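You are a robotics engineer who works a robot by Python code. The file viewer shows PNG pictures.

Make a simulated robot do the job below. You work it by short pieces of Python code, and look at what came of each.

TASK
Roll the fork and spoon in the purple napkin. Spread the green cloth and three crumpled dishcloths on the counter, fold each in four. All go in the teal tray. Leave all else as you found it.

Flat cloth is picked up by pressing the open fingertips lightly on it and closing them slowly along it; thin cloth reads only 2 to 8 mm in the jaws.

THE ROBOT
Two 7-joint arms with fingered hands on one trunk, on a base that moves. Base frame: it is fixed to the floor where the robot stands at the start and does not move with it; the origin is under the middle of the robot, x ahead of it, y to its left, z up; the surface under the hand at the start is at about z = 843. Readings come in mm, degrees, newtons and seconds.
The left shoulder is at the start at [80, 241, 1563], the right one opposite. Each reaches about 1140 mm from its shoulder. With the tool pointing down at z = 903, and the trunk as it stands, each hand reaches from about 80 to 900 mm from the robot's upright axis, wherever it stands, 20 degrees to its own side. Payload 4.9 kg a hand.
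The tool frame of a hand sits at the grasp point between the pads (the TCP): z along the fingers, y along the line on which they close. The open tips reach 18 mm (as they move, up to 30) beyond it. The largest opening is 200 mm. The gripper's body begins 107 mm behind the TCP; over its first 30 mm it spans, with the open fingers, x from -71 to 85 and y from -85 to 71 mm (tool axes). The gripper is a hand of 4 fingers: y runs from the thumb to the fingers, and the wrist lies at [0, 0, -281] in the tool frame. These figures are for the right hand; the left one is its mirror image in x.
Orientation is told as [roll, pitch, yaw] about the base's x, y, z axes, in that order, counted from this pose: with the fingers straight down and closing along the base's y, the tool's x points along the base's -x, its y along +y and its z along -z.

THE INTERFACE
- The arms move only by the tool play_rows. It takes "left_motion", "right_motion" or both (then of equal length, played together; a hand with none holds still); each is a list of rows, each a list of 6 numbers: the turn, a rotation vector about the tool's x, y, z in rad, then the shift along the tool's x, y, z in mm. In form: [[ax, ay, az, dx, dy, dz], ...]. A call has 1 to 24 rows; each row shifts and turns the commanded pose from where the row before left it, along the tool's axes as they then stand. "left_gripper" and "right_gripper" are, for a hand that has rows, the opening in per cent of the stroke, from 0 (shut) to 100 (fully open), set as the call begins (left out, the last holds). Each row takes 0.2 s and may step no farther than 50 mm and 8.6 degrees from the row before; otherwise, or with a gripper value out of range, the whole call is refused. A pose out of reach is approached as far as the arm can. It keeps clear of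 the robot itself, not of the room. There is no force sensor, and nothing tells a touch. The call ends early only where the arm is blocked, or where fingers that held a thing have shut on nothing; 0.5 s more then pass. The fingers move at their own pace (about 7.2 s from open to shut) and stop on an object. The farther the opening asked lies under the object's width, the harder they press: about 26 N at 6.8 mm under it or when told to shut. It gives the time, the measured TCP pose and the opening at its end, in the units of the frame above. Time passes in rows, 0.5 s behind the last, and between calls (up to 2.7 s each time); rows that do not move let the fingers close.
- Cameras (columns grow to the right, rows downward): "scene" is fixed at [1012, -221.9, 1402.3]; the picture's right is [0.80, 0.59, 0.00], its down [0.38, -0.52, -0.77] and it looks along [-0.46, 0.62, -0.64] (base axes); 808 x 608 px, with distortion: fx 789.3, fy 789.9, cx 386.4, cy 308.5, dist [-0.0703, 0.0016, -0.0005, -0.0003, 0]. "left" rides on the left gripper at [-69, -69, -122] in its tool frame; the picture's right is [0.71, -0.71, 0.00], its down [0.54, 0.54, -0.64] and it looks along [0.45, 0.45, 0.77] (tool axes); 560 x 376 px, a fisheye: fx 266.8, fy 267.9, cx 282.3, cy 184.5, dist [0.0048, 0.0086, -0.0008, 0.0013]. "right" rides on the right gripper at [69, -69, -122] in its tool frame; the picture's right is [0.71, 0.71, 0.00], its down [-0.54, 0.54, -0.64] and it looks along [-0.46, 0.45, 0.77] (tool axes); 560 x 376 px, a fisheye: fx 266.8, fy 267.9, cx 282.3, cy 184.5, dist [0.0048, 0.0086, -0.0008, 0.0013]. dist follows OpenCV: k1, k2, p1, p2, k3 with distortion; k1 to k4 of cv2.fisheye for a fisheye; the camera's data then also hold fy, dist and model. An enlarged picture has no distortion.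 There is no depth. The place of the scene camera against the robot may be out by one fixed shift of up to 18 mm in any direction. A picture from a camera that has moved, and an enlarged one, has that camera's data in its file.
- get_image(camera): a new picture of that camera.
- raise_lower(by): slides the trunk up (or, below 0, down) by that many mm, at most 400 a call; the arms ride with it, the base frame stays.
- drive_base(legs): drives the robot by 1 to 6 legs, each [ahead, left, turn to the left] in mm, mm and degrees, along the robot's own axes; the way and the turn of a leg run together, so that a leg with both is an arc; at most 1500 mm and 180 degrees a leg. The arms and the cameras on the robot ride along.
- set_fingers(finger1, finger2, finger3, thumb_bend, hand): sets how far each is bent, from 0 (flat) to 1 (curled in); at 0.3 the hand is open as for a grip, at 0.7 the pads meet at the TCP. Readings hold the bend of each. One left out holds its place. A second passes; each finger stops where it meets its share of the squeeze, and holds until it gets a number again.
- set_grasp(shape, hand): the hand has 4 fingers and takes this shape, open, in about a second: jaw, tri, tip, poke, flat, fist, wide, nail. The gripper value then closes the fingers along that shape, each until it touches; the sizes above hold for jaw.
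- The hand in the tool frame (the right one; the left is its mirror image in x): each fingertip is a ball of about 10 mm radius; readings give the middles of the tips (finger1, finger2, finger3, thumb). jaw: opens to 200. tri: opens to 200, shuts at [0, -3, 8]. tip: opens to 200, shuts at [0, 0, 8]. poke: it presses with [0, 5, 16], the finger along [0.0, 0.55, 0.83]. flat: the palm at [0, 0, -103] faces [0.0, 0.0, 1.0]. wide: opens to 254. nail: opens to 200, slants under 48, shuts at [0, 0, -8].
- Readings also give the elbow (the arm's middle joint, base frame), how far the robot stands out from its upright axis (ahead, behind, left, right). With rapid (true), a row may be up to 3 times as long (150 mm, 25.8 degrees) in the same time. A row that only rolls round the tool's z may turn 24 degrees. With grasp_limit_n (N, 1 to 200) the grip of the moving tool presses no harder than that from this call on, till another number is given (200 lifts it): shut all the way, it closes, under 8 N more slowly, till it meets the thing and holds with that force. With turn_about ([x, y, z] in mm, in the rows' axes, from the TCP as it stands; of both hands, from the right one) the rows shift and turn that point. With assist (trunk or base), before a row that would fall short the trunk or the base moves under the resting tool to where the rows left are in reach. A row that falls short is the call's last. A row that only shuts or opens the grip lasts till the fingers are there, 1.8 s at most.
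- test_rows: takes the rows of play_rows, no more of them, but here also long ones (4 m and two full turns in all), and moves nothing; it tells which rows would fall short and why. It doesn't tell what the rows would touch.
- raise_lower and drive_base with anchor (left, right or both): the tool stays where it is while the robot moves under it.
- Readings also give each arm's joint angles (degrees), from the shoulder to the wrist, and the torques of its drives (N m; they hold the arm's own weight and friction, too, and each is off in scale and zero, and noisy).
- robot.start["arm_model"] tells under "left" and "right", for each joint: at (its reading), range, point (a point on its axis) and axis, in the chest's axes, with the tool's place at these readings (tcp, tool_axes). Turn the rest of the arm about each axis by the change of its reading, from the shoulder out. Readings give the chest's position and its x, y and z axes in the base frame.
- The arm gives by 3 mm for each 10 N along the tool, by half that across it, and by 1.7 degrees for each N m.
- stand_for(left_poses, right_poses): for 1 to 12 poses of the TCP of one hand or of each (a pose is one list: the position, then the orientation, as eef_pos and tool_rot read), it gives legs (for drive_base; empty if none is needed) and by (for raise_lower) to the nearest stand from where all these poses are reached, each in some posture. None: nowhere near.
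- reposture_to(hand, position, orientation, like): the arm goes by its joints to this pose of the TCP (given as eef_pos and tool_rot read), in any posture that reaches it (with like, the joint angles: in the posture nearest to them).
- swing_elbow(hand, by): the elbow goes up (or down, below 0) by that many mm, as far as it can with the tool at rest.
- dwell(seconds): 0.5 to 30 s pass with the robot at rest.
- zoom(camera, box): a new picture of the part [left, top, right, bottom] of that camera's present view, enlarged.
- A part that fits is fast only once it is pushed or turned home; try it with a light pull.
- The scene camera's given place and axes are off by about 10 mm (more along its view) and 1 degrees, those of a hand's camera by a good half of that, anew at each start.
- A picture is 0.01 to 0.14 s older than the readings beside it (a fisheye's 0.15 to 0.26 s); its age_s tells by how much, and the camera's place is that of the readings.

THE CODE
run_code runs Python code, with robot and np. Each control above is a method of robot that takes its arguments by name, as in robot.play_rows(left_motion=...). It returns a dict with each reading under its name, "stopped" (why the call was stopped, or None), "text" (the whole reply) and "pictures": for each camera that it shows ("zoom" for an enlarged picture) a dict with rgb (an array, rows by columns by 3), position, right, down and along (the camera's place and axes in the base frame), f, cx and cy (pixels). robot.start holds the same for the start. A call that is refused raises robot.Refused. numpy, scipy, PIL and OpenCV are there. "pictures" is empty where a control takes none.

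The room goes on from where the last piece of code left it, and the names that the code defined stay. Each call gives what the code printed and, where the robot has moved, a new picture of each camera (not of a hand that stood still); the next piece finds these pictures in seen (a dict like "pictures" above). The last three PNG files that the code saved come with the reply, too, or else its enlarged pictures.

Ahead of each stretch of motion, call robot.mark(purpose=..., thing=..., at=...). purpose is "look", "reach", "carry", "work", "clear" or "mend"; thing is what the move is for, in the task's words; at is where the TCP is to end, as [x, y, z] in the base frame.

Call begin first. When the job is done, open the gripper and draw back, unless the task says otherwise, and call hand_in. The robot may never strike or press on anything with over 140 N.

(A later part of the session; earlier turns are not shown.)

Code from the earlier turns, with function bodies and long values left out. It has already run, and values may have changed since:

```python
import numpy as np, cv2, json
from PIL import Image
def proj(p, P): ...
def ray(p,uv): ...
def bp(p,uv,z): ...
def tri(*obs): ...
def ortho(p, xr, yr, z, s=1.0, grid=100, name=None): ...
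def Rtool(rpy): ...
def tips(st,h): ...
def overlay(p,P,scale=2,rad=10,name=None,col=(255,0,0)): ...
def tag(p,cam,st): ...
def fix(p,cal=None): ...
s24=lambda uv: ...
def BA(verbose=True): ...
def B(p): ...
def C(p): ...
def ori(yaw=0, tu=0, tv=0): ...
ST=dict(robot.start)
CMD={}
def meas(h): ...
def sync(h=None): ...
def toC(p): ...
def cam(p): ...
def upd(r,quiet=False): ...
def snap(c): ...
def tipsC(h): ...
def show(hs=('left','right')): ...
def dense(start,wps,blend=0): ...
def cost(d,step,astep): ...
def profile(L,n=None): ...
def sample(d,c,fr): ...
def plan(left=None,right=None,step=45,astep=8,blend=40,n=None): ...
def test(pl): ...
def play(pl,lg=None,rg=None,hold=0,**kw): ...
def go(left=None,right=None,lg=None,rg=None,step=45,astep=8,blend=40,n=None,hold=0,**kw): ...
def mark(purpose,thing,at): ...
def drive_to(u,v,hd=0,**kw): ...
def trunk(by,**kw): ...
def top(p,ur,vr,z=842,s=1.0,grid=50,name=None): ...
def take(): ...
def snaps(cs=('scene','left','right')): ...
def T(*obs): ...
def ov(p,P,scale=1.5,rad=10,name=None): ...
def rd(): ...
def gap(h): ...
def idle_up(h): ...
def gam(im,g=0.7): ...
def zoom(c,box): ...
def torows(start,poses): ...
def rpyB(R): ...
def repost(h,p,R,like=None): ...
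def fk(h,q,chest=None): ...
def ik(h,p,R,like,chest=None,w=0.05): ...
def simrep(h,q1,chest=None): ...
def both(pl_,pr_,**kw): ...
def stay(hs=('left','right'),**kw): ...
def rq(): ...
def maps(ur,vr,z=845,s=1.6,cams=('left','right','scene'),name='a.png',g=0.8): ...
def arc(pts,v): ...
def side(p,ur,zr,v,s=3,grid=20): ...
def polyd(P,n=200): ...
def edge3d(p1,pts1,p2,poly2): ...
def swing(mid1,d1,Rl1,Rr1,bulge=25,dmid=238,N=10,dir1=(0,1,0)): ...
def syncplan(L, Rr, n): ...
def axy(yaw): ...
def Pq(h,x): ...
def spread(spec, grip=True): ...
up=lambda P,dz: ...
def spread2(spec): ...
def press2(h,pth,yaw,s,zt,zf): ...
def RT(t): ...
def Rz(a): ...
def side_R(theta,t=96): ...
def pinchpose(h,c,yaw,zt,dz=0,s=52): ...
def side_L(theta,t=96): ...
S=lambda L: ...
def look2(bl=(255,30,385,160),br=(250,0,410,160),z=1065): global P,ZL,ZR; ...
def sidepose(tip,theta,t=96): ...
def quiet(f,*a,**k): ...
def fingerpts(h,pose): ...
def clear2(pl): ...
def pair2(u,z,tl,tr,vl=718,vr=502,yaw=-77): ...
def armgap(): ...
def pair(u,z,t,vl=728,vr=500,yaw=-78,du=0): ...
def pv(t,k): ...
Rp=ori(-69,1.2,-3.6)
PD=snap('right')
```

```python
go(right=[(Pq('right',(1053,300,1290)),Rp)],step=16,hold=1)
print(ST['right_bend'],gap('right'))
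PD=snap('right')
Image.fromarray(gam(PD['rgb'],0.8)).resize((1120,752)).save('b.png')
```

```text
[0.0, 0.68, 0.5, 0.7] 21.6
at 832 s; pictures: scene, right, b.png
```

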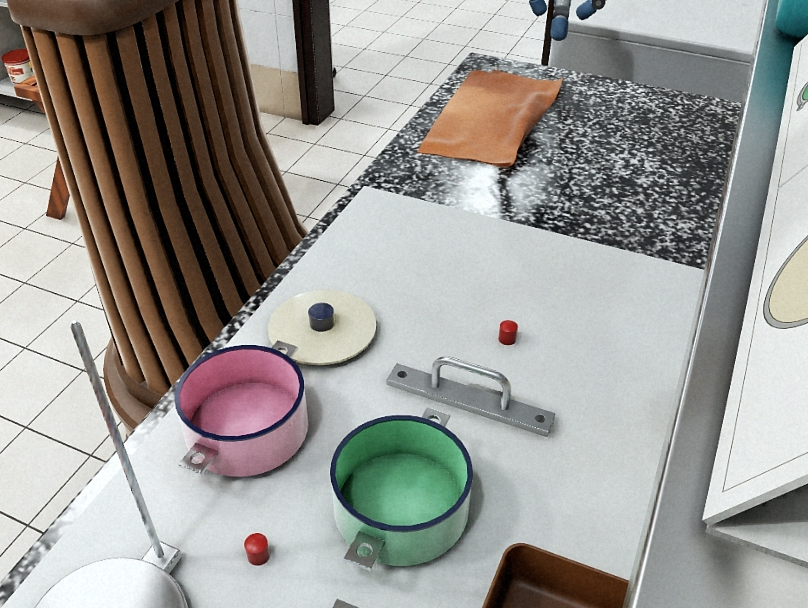

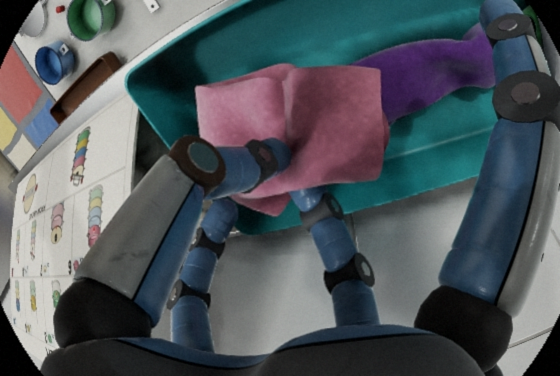

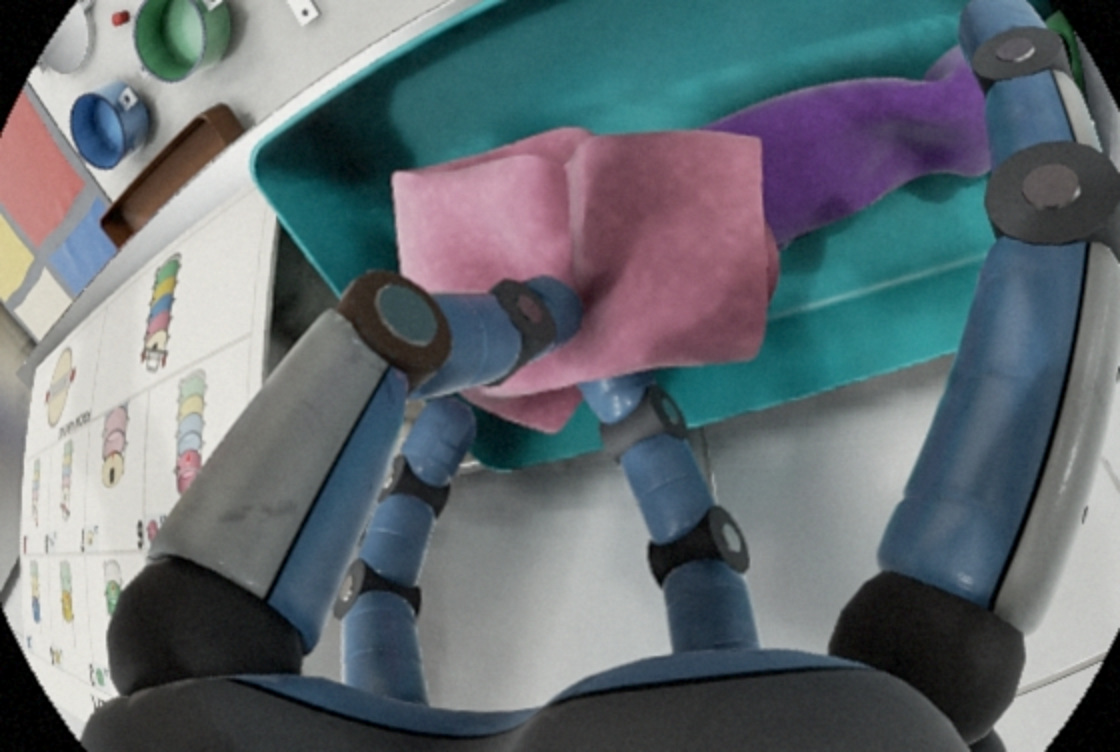

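```python
W=[(Pq('right',(1048,305,1350)),ori(-72,6)),(Pq('right',(930,340,1380)),ori(-80,18)),(Pq('right',(800,420,1320)),ori(-86,24)),(Pq('right',(790,510,1080)),ori(-90,8)),(Pq('right',(810,540,960)),ori(-90,0))]
pl=plan(right=W,step=36,blend=70)
r=test(pl)
if 'short' not in r['text']:
    mark('mend','pink dishcloth',W[-1][0])
    play(pl)
    upd(robot.set_fingers(finger3=0.0,hand='right'))
    print(ST['right_bend'],gap('right'))
    c=proj(cam(snap('scene')),np.array([[810,540,925]]))[0];print(c)
    z=zoom('scene',(c[0]-80,c[1]-60,c[0]+80,c[1]+60));Image.fromarray(gam(z['rgb'],0.8)).save('c.png')
    PL=snap('left')
```

```text
every row is in reach
right fingertips at the last pose, as now bent (base frame): [[643.0, 839.0, 972.0], [687.0, 705.0, 953.0], [687.0, 643.0, 954.0], [667.0, 700.0, 956.0]]
[0.0, 0.68, 0.4, 0.7] 19.9
[609.30837764 107.92933571]
at 839 s; pictures: scene, right, c.png
```

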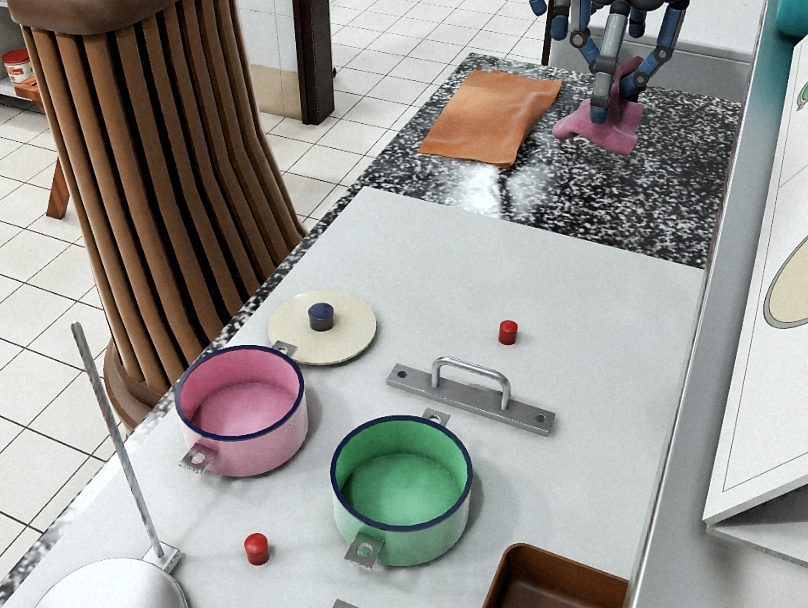

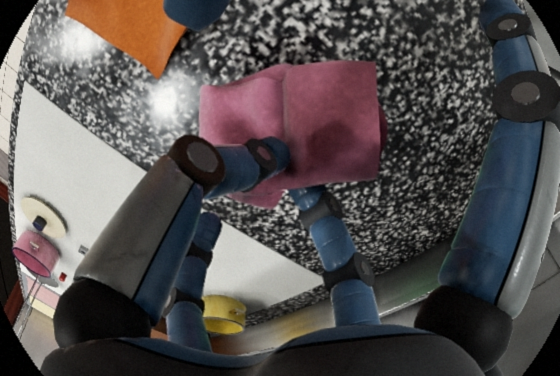

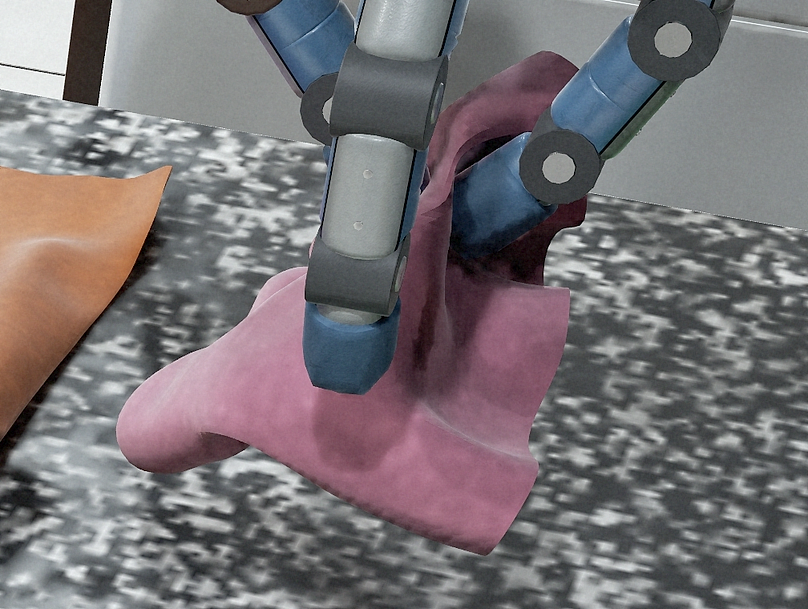

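```python
W=[(Pq('right',(812,540,908)),ori(-90,0)),(Pq('right',(818,565,880)),ori(-90,0)),(Pq('right',(818,580,866)),ori(-90,0))]
pl=plan(right=W,left=[(Pq('left',(640,850,1020)),ori(-78,5))],step=16,blend=15)
pl2=plan(left=[(Pq('left',(640,850,1020)),ori(-78,5))],step=45)
r=test(pl)
if 'short' not in r['text']:
    n=len(pl['right']);pl['left']=pl2['left']+[pl2['left'][-1]]*(n-len(pl2['left']))
    play(pl,hold=1)
    c=proj(cam(snap('scene')),np.array([[818,570,865]]))[0]
    z=zoom('scene',(c[0]-80,c[1]-60,c[0]+80,c[1]+60));Image.fromarray(gam(z['rgb'],0.8)).save('c.png')
    print(tipsC('right').round())
```

```text
every row is in reach
left fingertips at the last pose, as now bent (base frame): [[502.0, 836.0, 1036.0], [472.0, 982.0, 1015.0], [382.0, 1102.0, 1030.0], [417.0, 957.0, 1009.0]]
right fingertips at the last pose, as now bent (base frame): [[643.0, 881.0, 878.0], [686.0, 746.0, 859.0], [692.0, 660.0, 859.0], [666.0, 741.0, 861.0]]
[[819. 721. 878.]
 [830. 580. 859.]
 [818. 440. 878.]
 [810. 580. 861.]]
at 842 s; pictures: scene, right, left, c.png
```

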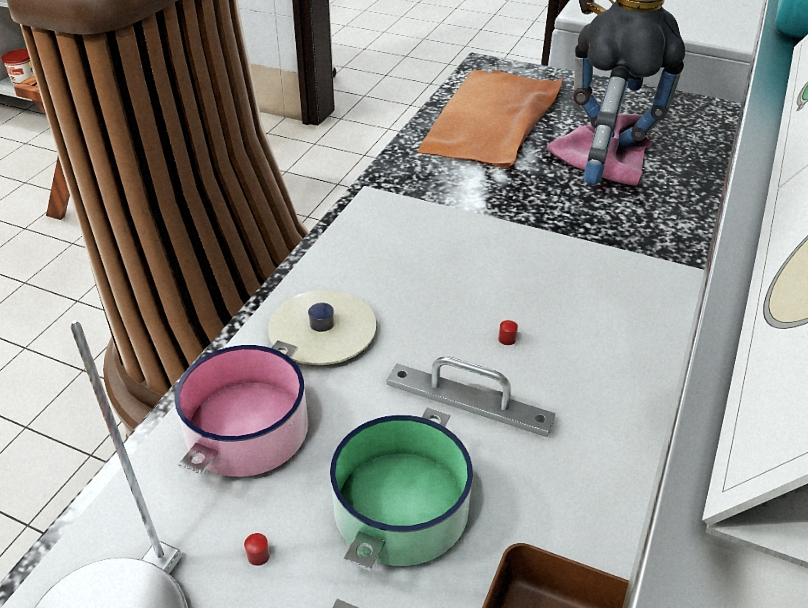

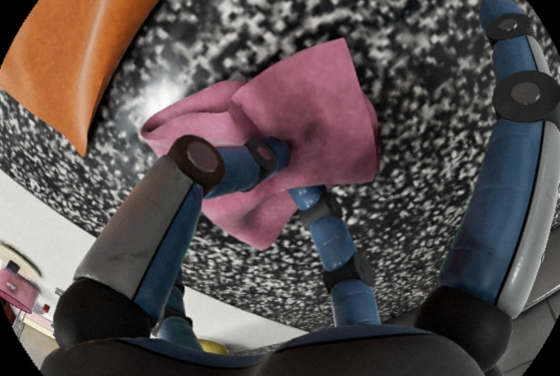

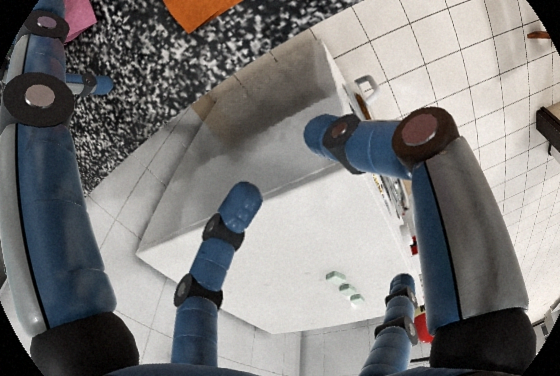

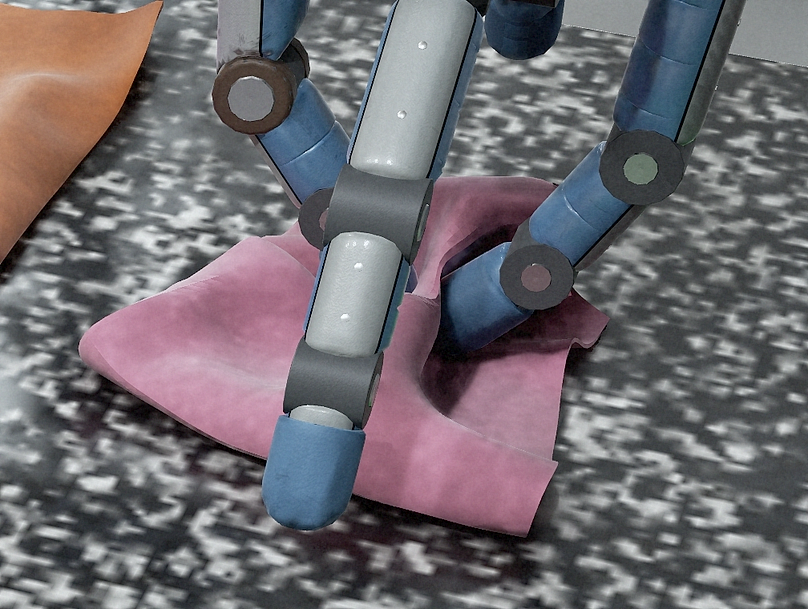

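```python
pp=pinchpose('right',(820,580),-90,851.5,s=70)
go(right=[pp],step=8)
stay(('right',),rg=36)
print(tipsC('right').round())
mark('clear','pink dishcloth',(840,545,950))
go(right=[(Pq('right',(820,580,900)),ori(-90)),(Pq('right',(850,530,955)),ori(-100))],step=25,blend=15)
P=maps((700,940),(460,700),z=852,s=2.4,cams=('right','scene'))
c=proj(cam(snap('scene')),np.array([[818,570,855]]))[0]
z=zoom('scene',(c[0]-80,c[1]-60,c[0]+80,c[1]+60));Image.fromarray(gam(z['rgb'],0.8)).save('c.png')
```

```text
[[820. 720. 872.]
 [854. 580. 859.]
 [819. 439. 871.]
 [778. 579. 854.]]
at 847 s; pictures: scene, right, a.png, c.png
```

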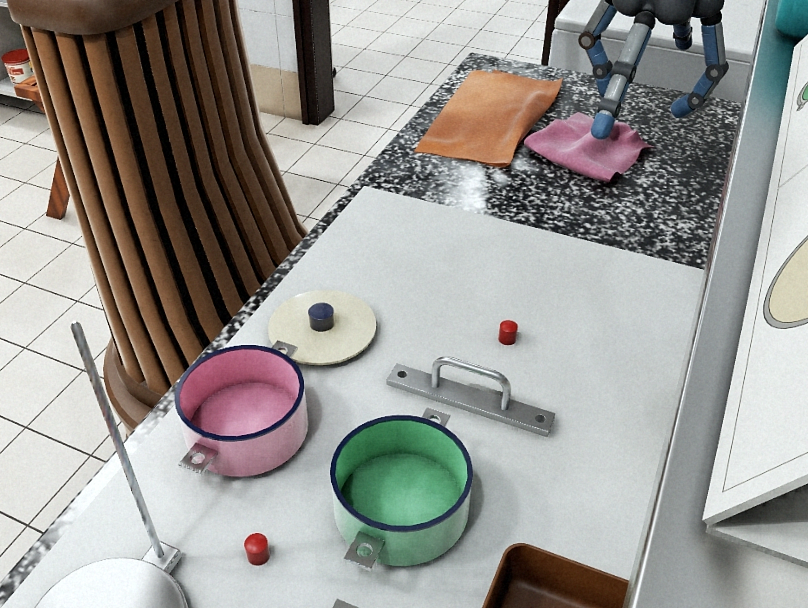

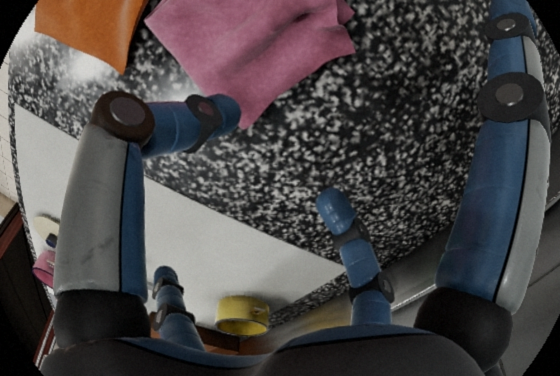

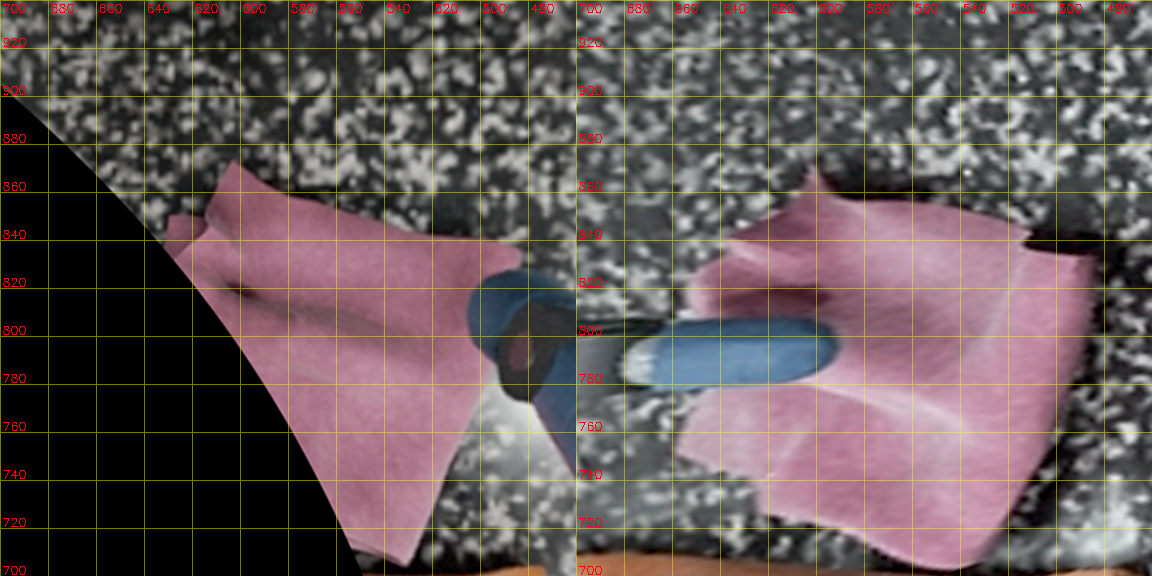

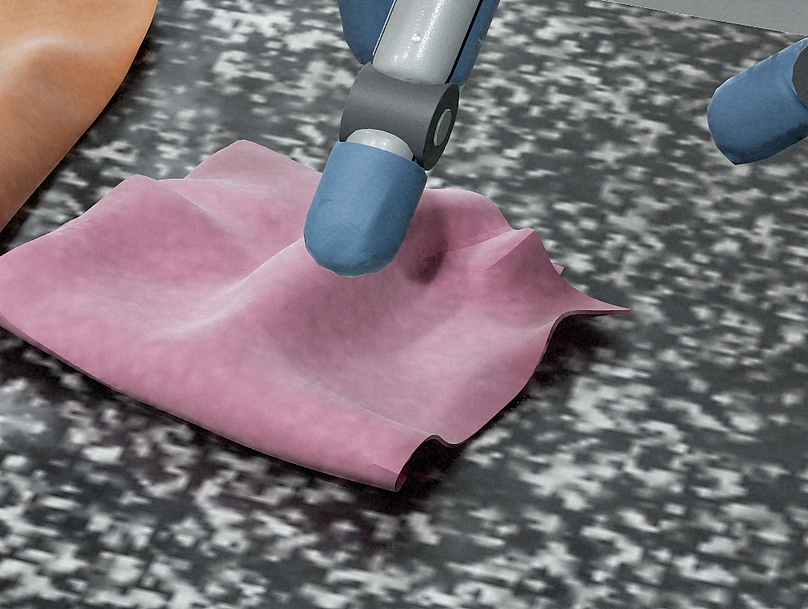

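```python
pp=pinchpose('right',(774,521),-20,850.3,dz=1.5,s=50)
pl=plan(right=[up(pp,70),up(pp,28)],step=30,blend=20)
r=test(pl)
if 'short' not in r['text']:
    mark('reach','pink dishcloth',pp[0])
    play(pl,rg=15,hold=1)
    print(tipsC('right').round(1));show(('right',))
    P=maps((680,920),(440,680),z=852,s=2.4,cams=('right','scene'))
```

```text
every row is in reach
right fingertips at the last pose, as now bent (base frame): [[498.0, 694.0, 900.0], [649.0, 720.0, 882.0], [788.0, 656.0, 902.0], [637.0, 630.0, 878.0]]
[[635.9 569.4 900.2]
 [782.1 542.6 881.2]
 [908.5 470.1 900. ]
 [765.4 497.1 879.2]]
right tcp [773.5 519.8 888.3] err [ 0.1 -1.7  1.7] 0.3 w 29.8 tip q [23.8, 45.8, -105.8, 70.4, 49.3, -62.8, -7.9] elbow [ 567.  201. 1368.]
t 850.1 base [186. 534.] -0.5 chest z 1687.3
at 850 s; pictures: scene, right, a.png
```

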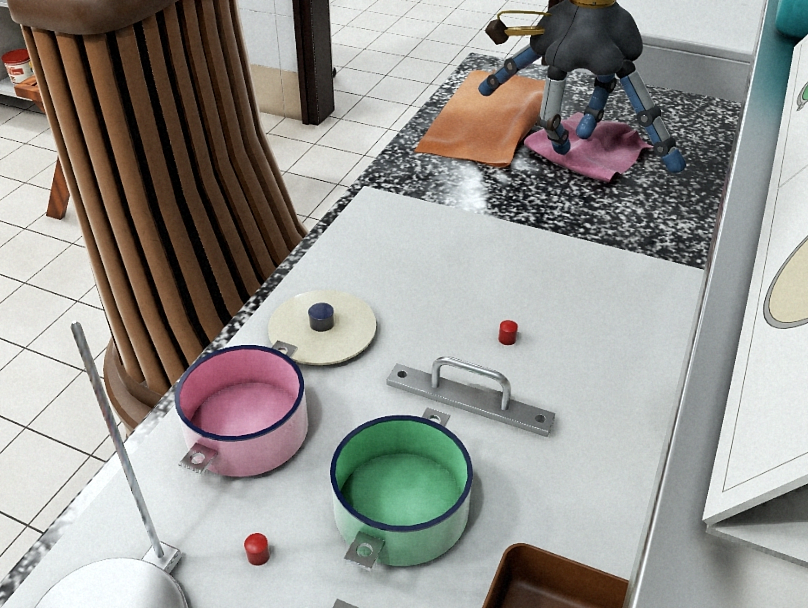

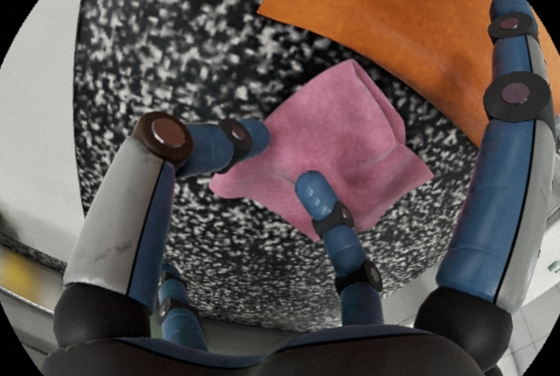

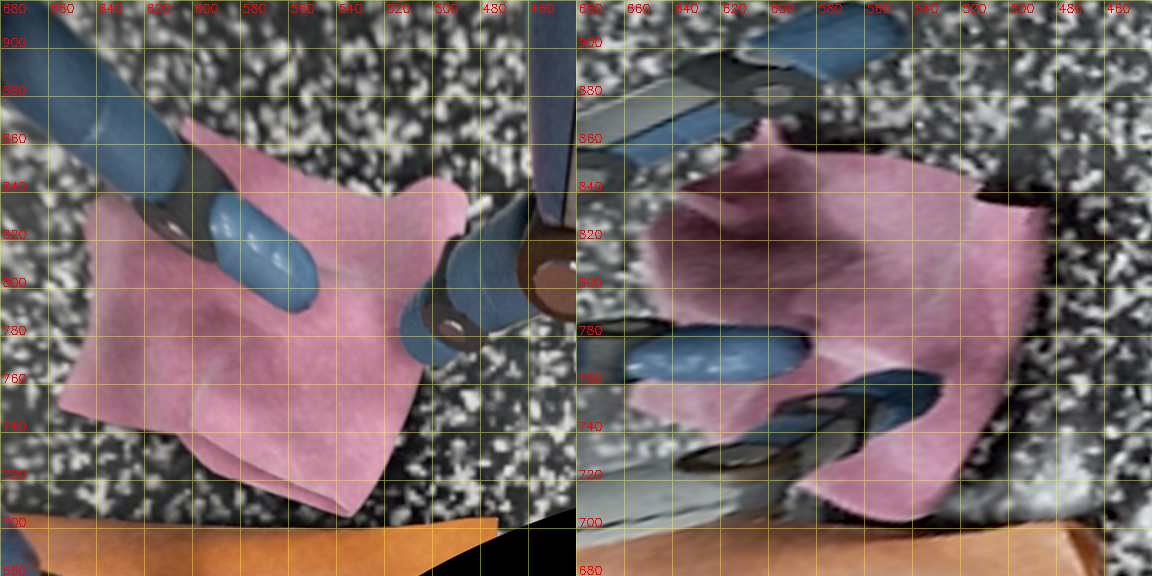

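```python
pp=pinchpose('right',(772,515.5),-20,850.0,dz=1.0,s=50)
go(right=[up(pp,18),pp],step=10,blend=6,hold=1)
print(tipsC('right').round(1)[[1,3]])
stay(('right',),rg=0,grasp_limit_n=13)
print(gap('right'));print(tipsC('right').round(1))
c=proj(cam(snap('scene')),np.array([[780,540,855]]))[0]
z=zoom('scene',(c[0]-80,c[1]-60,c[0]+80,c[1]+60));Image.fromarray(gam(z['rgb'],0.8)).save('c.png')
z=zoom('right',(170,30,450,260));Image.fromarray(gam(z['rgb'],0.8)).save('a.png')
```

```text
[[780.8 537.5 853.6]
 [764.  492.1 852. ]]
18.4
[[648.1 559.  864.1]
 [775.4 523.3 853.2]
 [897.4 468.7 864.8]
 [769.6 505.9 852.3]]
at 853 s; pictures: scene, right, c.png, a.png
```

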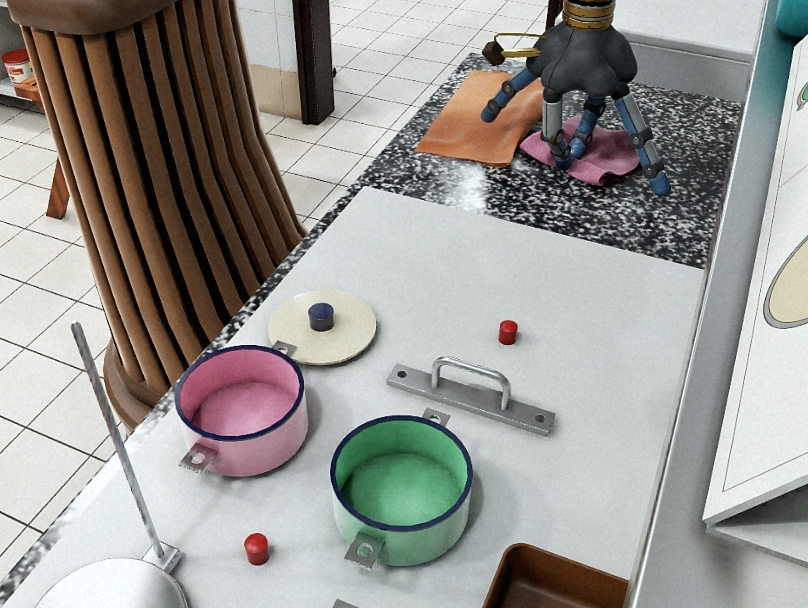

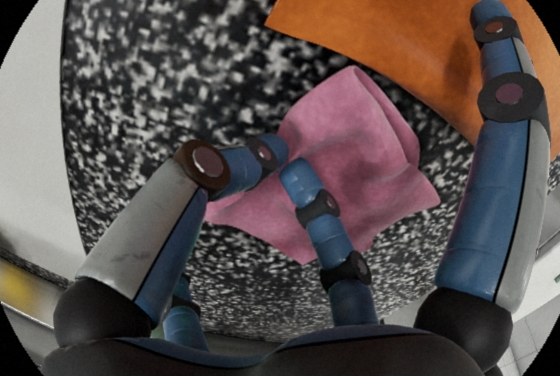

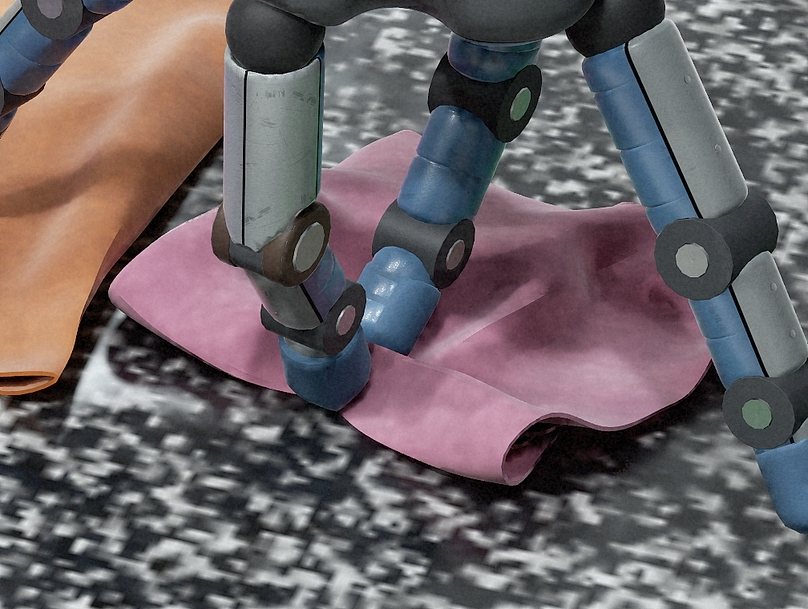

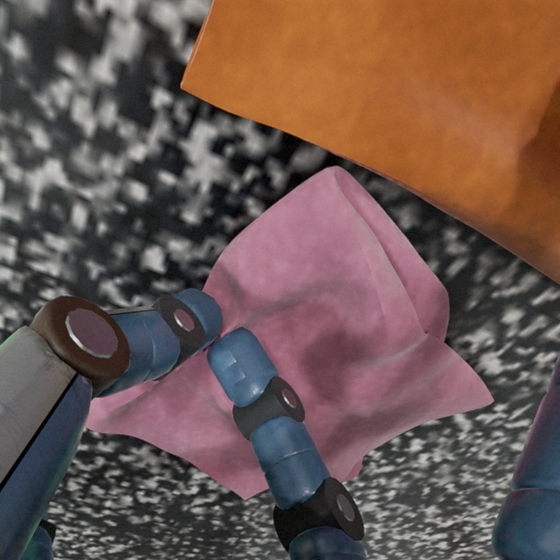

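```python
mark('carry','pink dishcloth',(1100,295,1220))
go(right=[(Pq('right',(782,530,925)),ori(-20))],step=16,hold=1)
print(gap('right'))
c=proj(cam(snap('scene')),np.array([[795,545,880]]))[0]
z=zoom('scene',(c[0]-80,c[1]-60,c[0]+80,c[1]+60));Image.fromarray(gam(z['rgb'],0.8)).save('c.png')
z=zoom('right',(170,30,450,260));Image.fromarray(gam(z['rgb'],0.8)).save('a.png')
```

```text
21.0
at 855 s; pictures: scene, right, c.png, a.png
```

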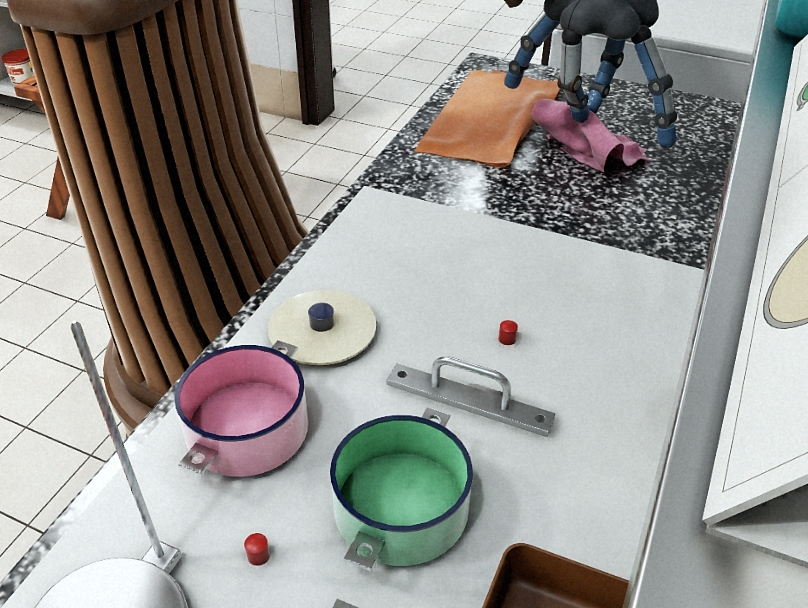

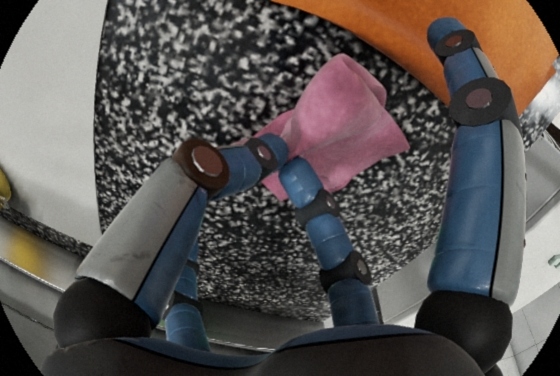

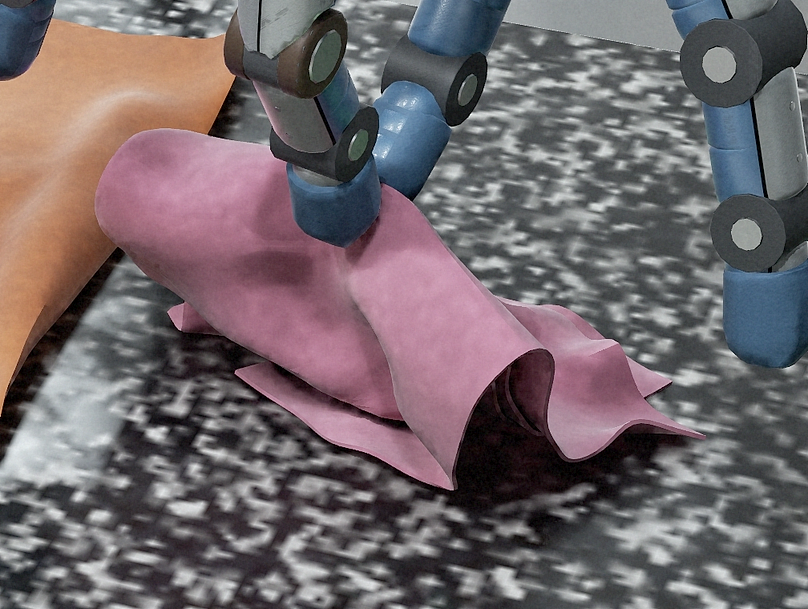

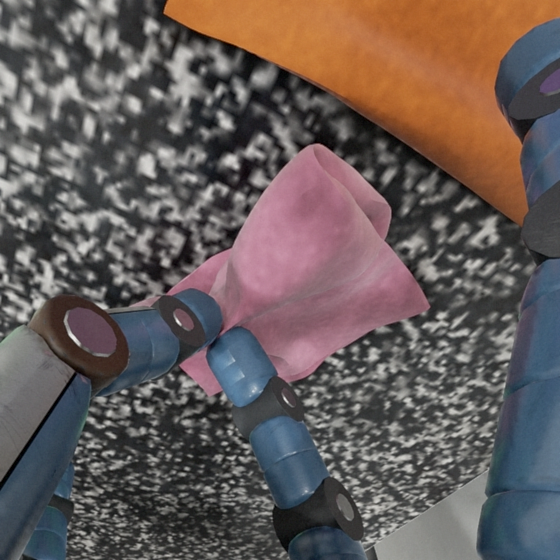

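```python
go(right=[(Pq('right',(790,545,1005)),ori(-20))],step=20,hold=2)
print(gap('right'))
c=proj(cam(snap('scene')),np.array([[795,550,925]]))[0]
z=zoom('scene',(c[0]-90,c[1]-68,c[0]+90,c[1]+68));Image.fromarray(gam(z['rgb'],0.8)).save('c.png')
z=zoom('right',(170,30,450,260));Image.fromarray(gam(z['rgb'],0.8)).save('a.png')
```

```text
21.0
at 857 s; pictures: scene, right, c.png, a.png
```

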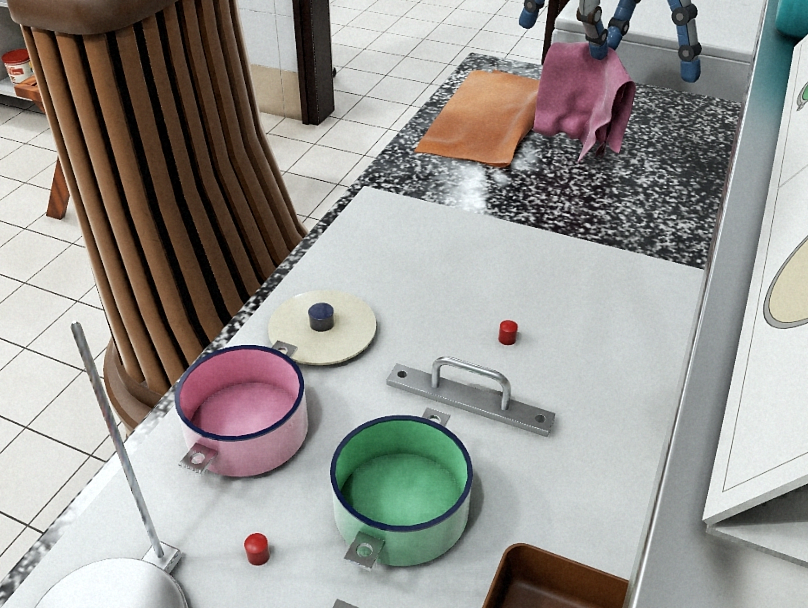

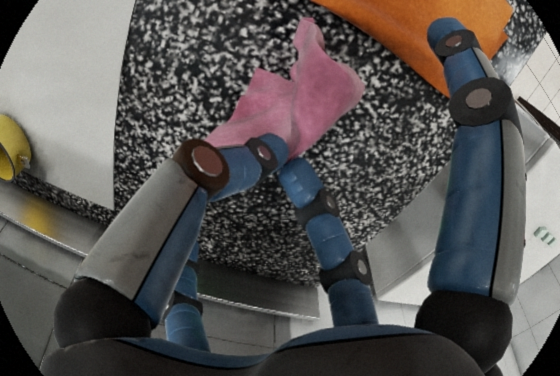

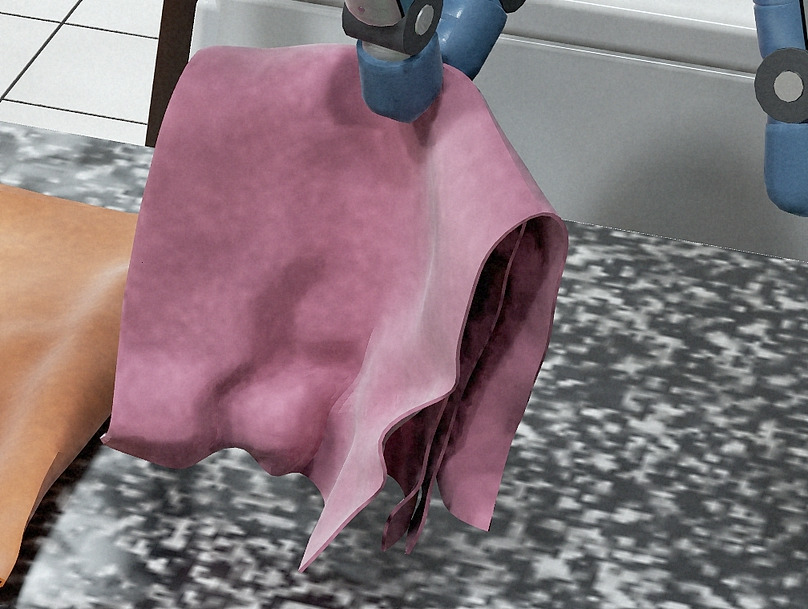

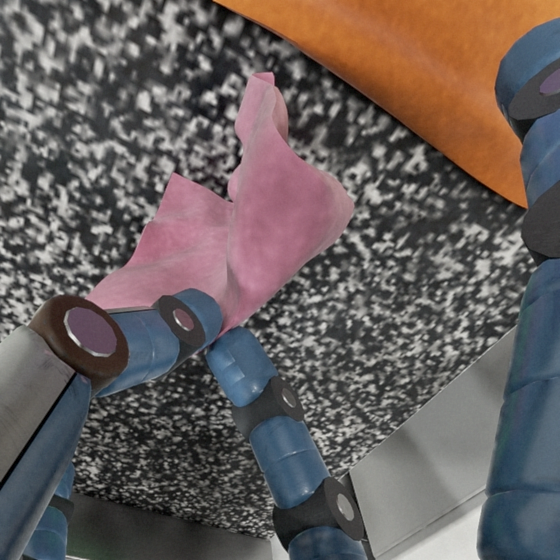

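```python
W=[(Pq('right',(770,440,1170)),ori(-55,15)),(Pq('right',(810,315,1335)),ori(-85,24)),(Pq('right',(900,294,1342)),ori(-88,19))]
W2=[(Pq('right',(950,294,1322)),ori(-88,13)),(Pq('right',(1030,294,1280)),ori(-90,4,-1)),(Pq('right',(1075,294,1245)),ori(-90,4,-2)),(Pq('right',(1098,294,1220)),ori(-90,7,-2)),(Pq('right',(1110,294,1216)),ori(-90,15,-2))]
r=test(plan(right=W+W2,step=42,blend=40))
if 'short' not in r['text']:
    upd(robot.set_fingers(finger1=0.0,finger3=0.5,hand='right'));print(gap('right'))
    play(plan(right=W,step=32,blend=80),hold=1)
    show(('right',));print(gap('right'),ST['right_bend']);print(tipsC('right').round(1))
    P=snaps(('right',))
    Image.fromarray(gam(P['right']['rgb'],0.8)).resize((1120,752)).save('b.png')
```

```text
every row is in reach
right fingertips at the last pose, as now bent (base frame): [[995.0, 640.0, 1209.0], [1030.0, 528.0, 1214.0], [1044.0, 414.0, 1218.0], [1011.0, 524.0, 1208.0]]
21.0
right tcp [ 896.7  293.3 1344.7] err [-2.8 -1.5  2.4] 0.2 w 126.2 fingers q [52.4, 60.1, -77.3, 113.8, 50.3, -99.7, 46.7] elbow [ 536.    5. 1473.]
t 864.7 base [186. 534.] -0.5 chest z 1687.6
19.8 [0.05, 0.7, 0.5, 0.7]
[[ 888.6  432.9 1352.8]
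 [ 908.6  294.7 1339.1]
 [ 901.5  232.6 1337.5]
 [ 889.9  292.9 1332.7]]
at 865 s; pictures: scene, right, b.png
```

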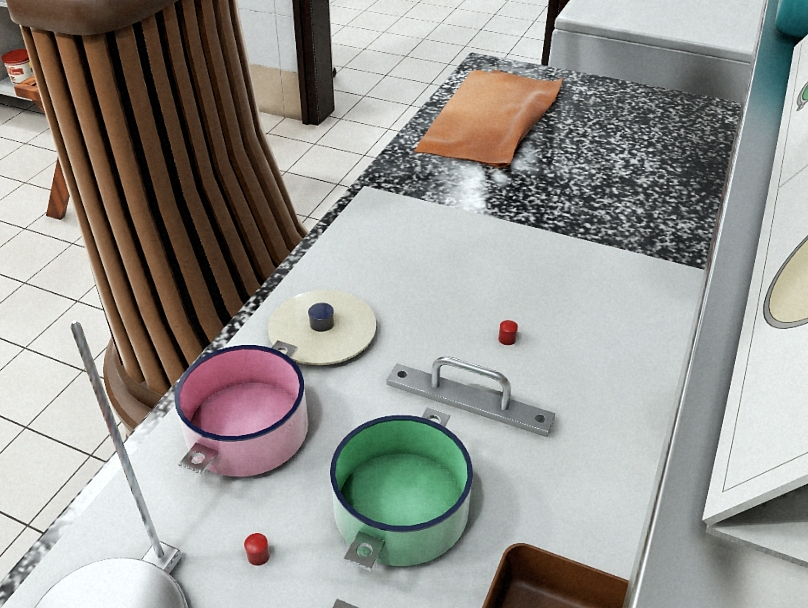

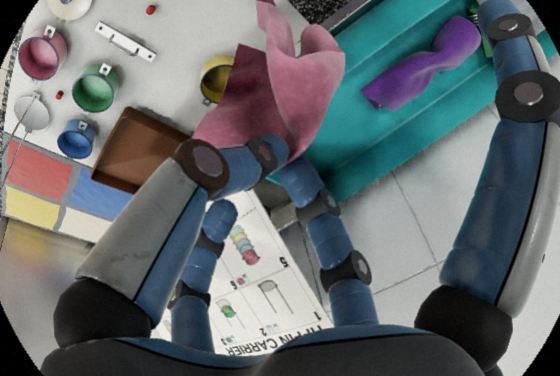

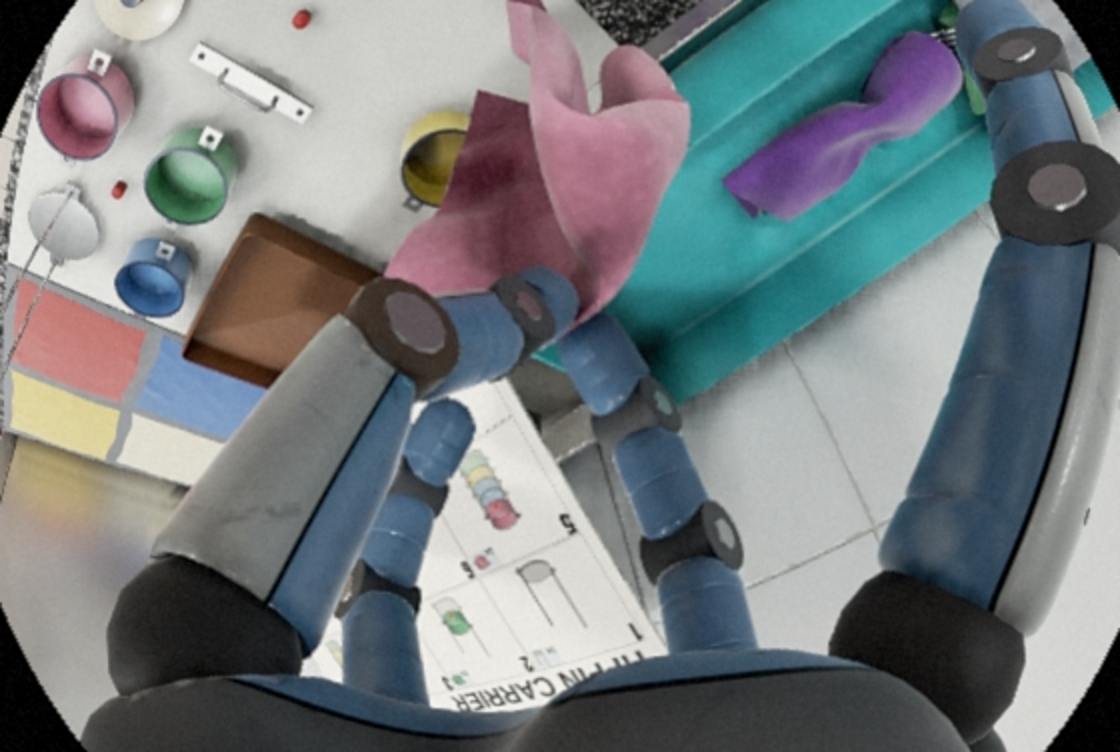

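```python
W2=[(Pq('right',(950,295,1318)),ori(-88,13)),(Pq('right',(1030,295,1278)),ori(-90,4,-1)),(Pq('right',(1078,295,1243)),ori(-90,4,-2)),(Pq('right',(1100,295,1218)),ori(-90,8,-2))]
pl=plan(right=W2,step=17,blend=30)
r=test(pl)
if 'short' not in r['text']:
    play(pl,hold=1)
    show(('right',));print(gap('right'));print(tipsC('right').round(1),ST['right_bend'])
    P=snaps(('right',))
    Image.fromarray(gam(top(P['right'],(940,1180),(180,420),1192,3,grid=20),0.8)).save('a.png')
    Image.fromarray(gam(P['right']['rgb'],0.8)).resize((1120,752)).save('b.png')
```

```text
every row is in reach
right fingertips at the last pose, as now bent (base frame): [[977.0, 662.0, 1227.0], [1019.0, 528.0, 1214.0], [1022.0, 466.0, 1216.0], [1000.0, 523.0, 1211.0]]
right tcp [1098.3  295.3 1221.7] err [-1.2 -0.5  3.4] 0.6 w 126.2 fingers q [23.4, 66.9, -71.5, 52.6, 55.1, -82.7, 25.9] elbow [ 663.  161. 1525.]
t 869.7 base [186. 534.] -0.5 chest z 1688.2
20.4
[[1097.9  435.2 1226.8]
 [1109.2  295.7 1215.8]
 [1099.   234.3 1215.6]
 [1089.4  295.  1211.2]] [0.05, 0.7, 0.5, 0.7]
at 870 s; pictures: scene, right, a.png, b.png
```

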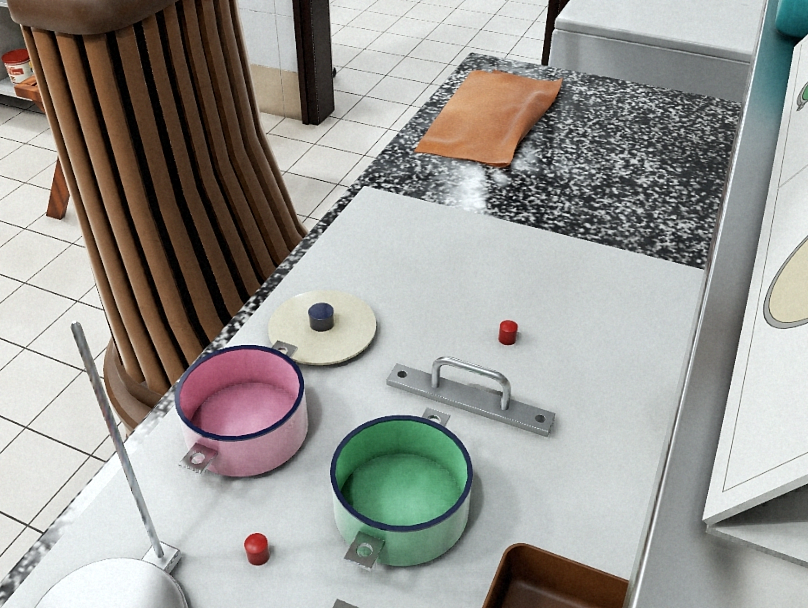

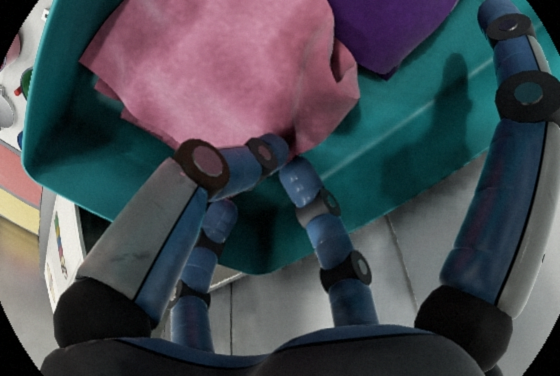

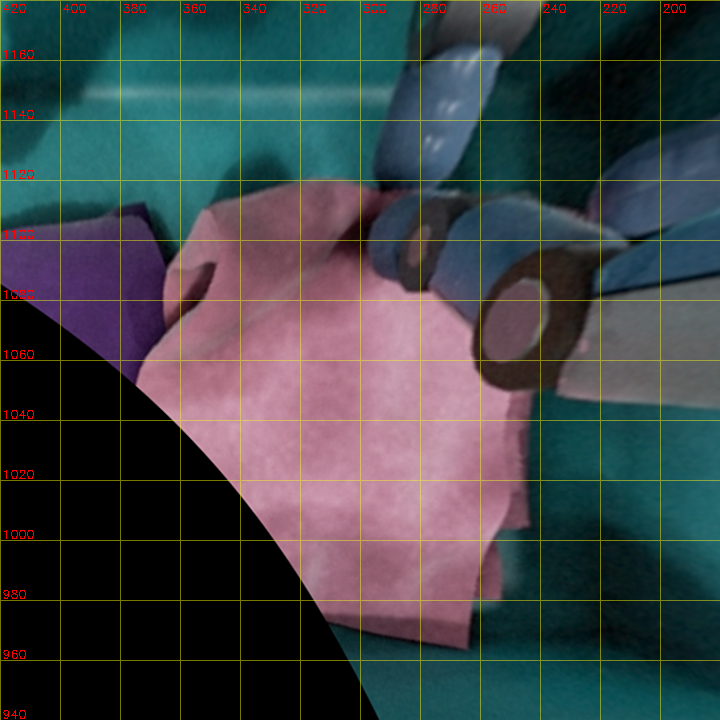

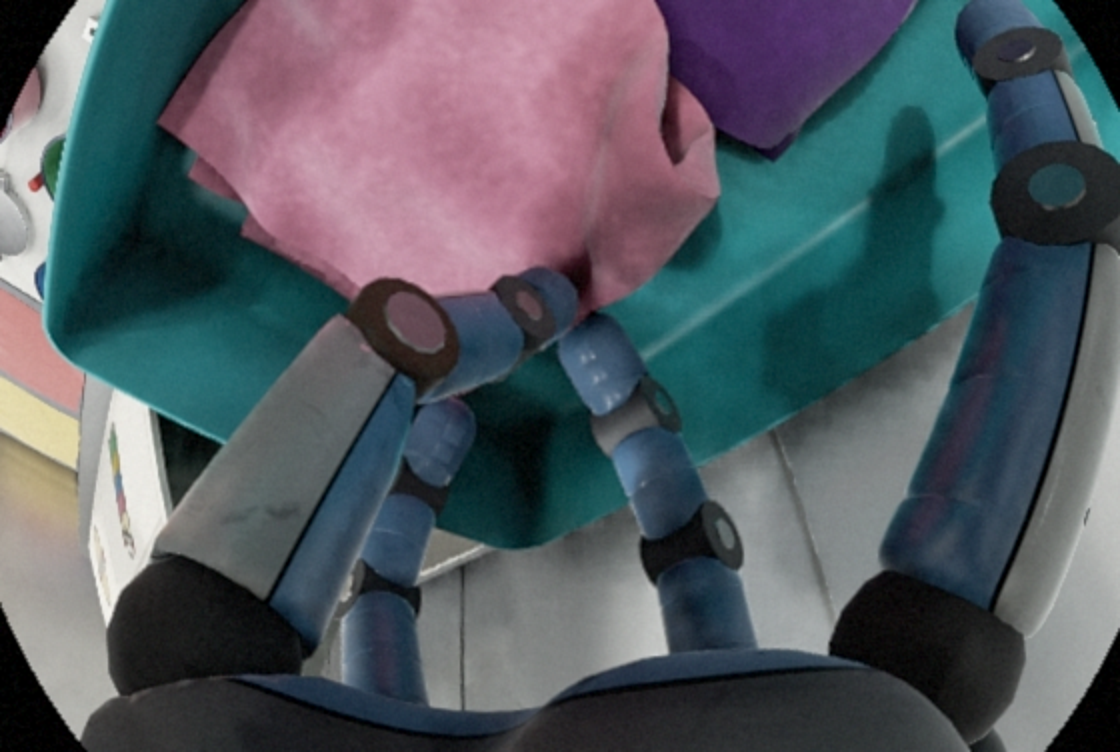

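```python
go(right=[(Pq('right',(1106,298,1206)),ori(-90,10,-2.5)),(Pq('right',(1115,299,1201)),ori(-90,16,-2.5))],step=6,astep=3,blend=5,hold=1)
print(tipsC('right').round(1));show(('right',))
P=snaps(('right',))
Image.fromarray(gam(top(P['right'],(940,1180),(180,420),1190,3,grid=20),0.8)).save('a.png')
Image.fromarray(gam(P['right']['rgb'],0.8)).resize((1120,752)).save('b.png')
```

```text
[[1111.   437.7 1209.6]
 [1124.7  298.2 1199.6]
 [1114.5  236.7 1199.5]
 [1106.6  297.3 1194.1]]
right tcp [1112.7  297.7 1205.2] err [-1.8 -2.1  3.9] 0.4 w 126.2 fingers q [26.6, 64.9, -74.9, 58.3, 50.9, -75.3, 30.0] elbow [ 648.  143. 1508.]
t 871.8 base [186. 534.] -0.5 chest z 1687.6
at 872 s; pictures: scene, right, a.png, b.png
```

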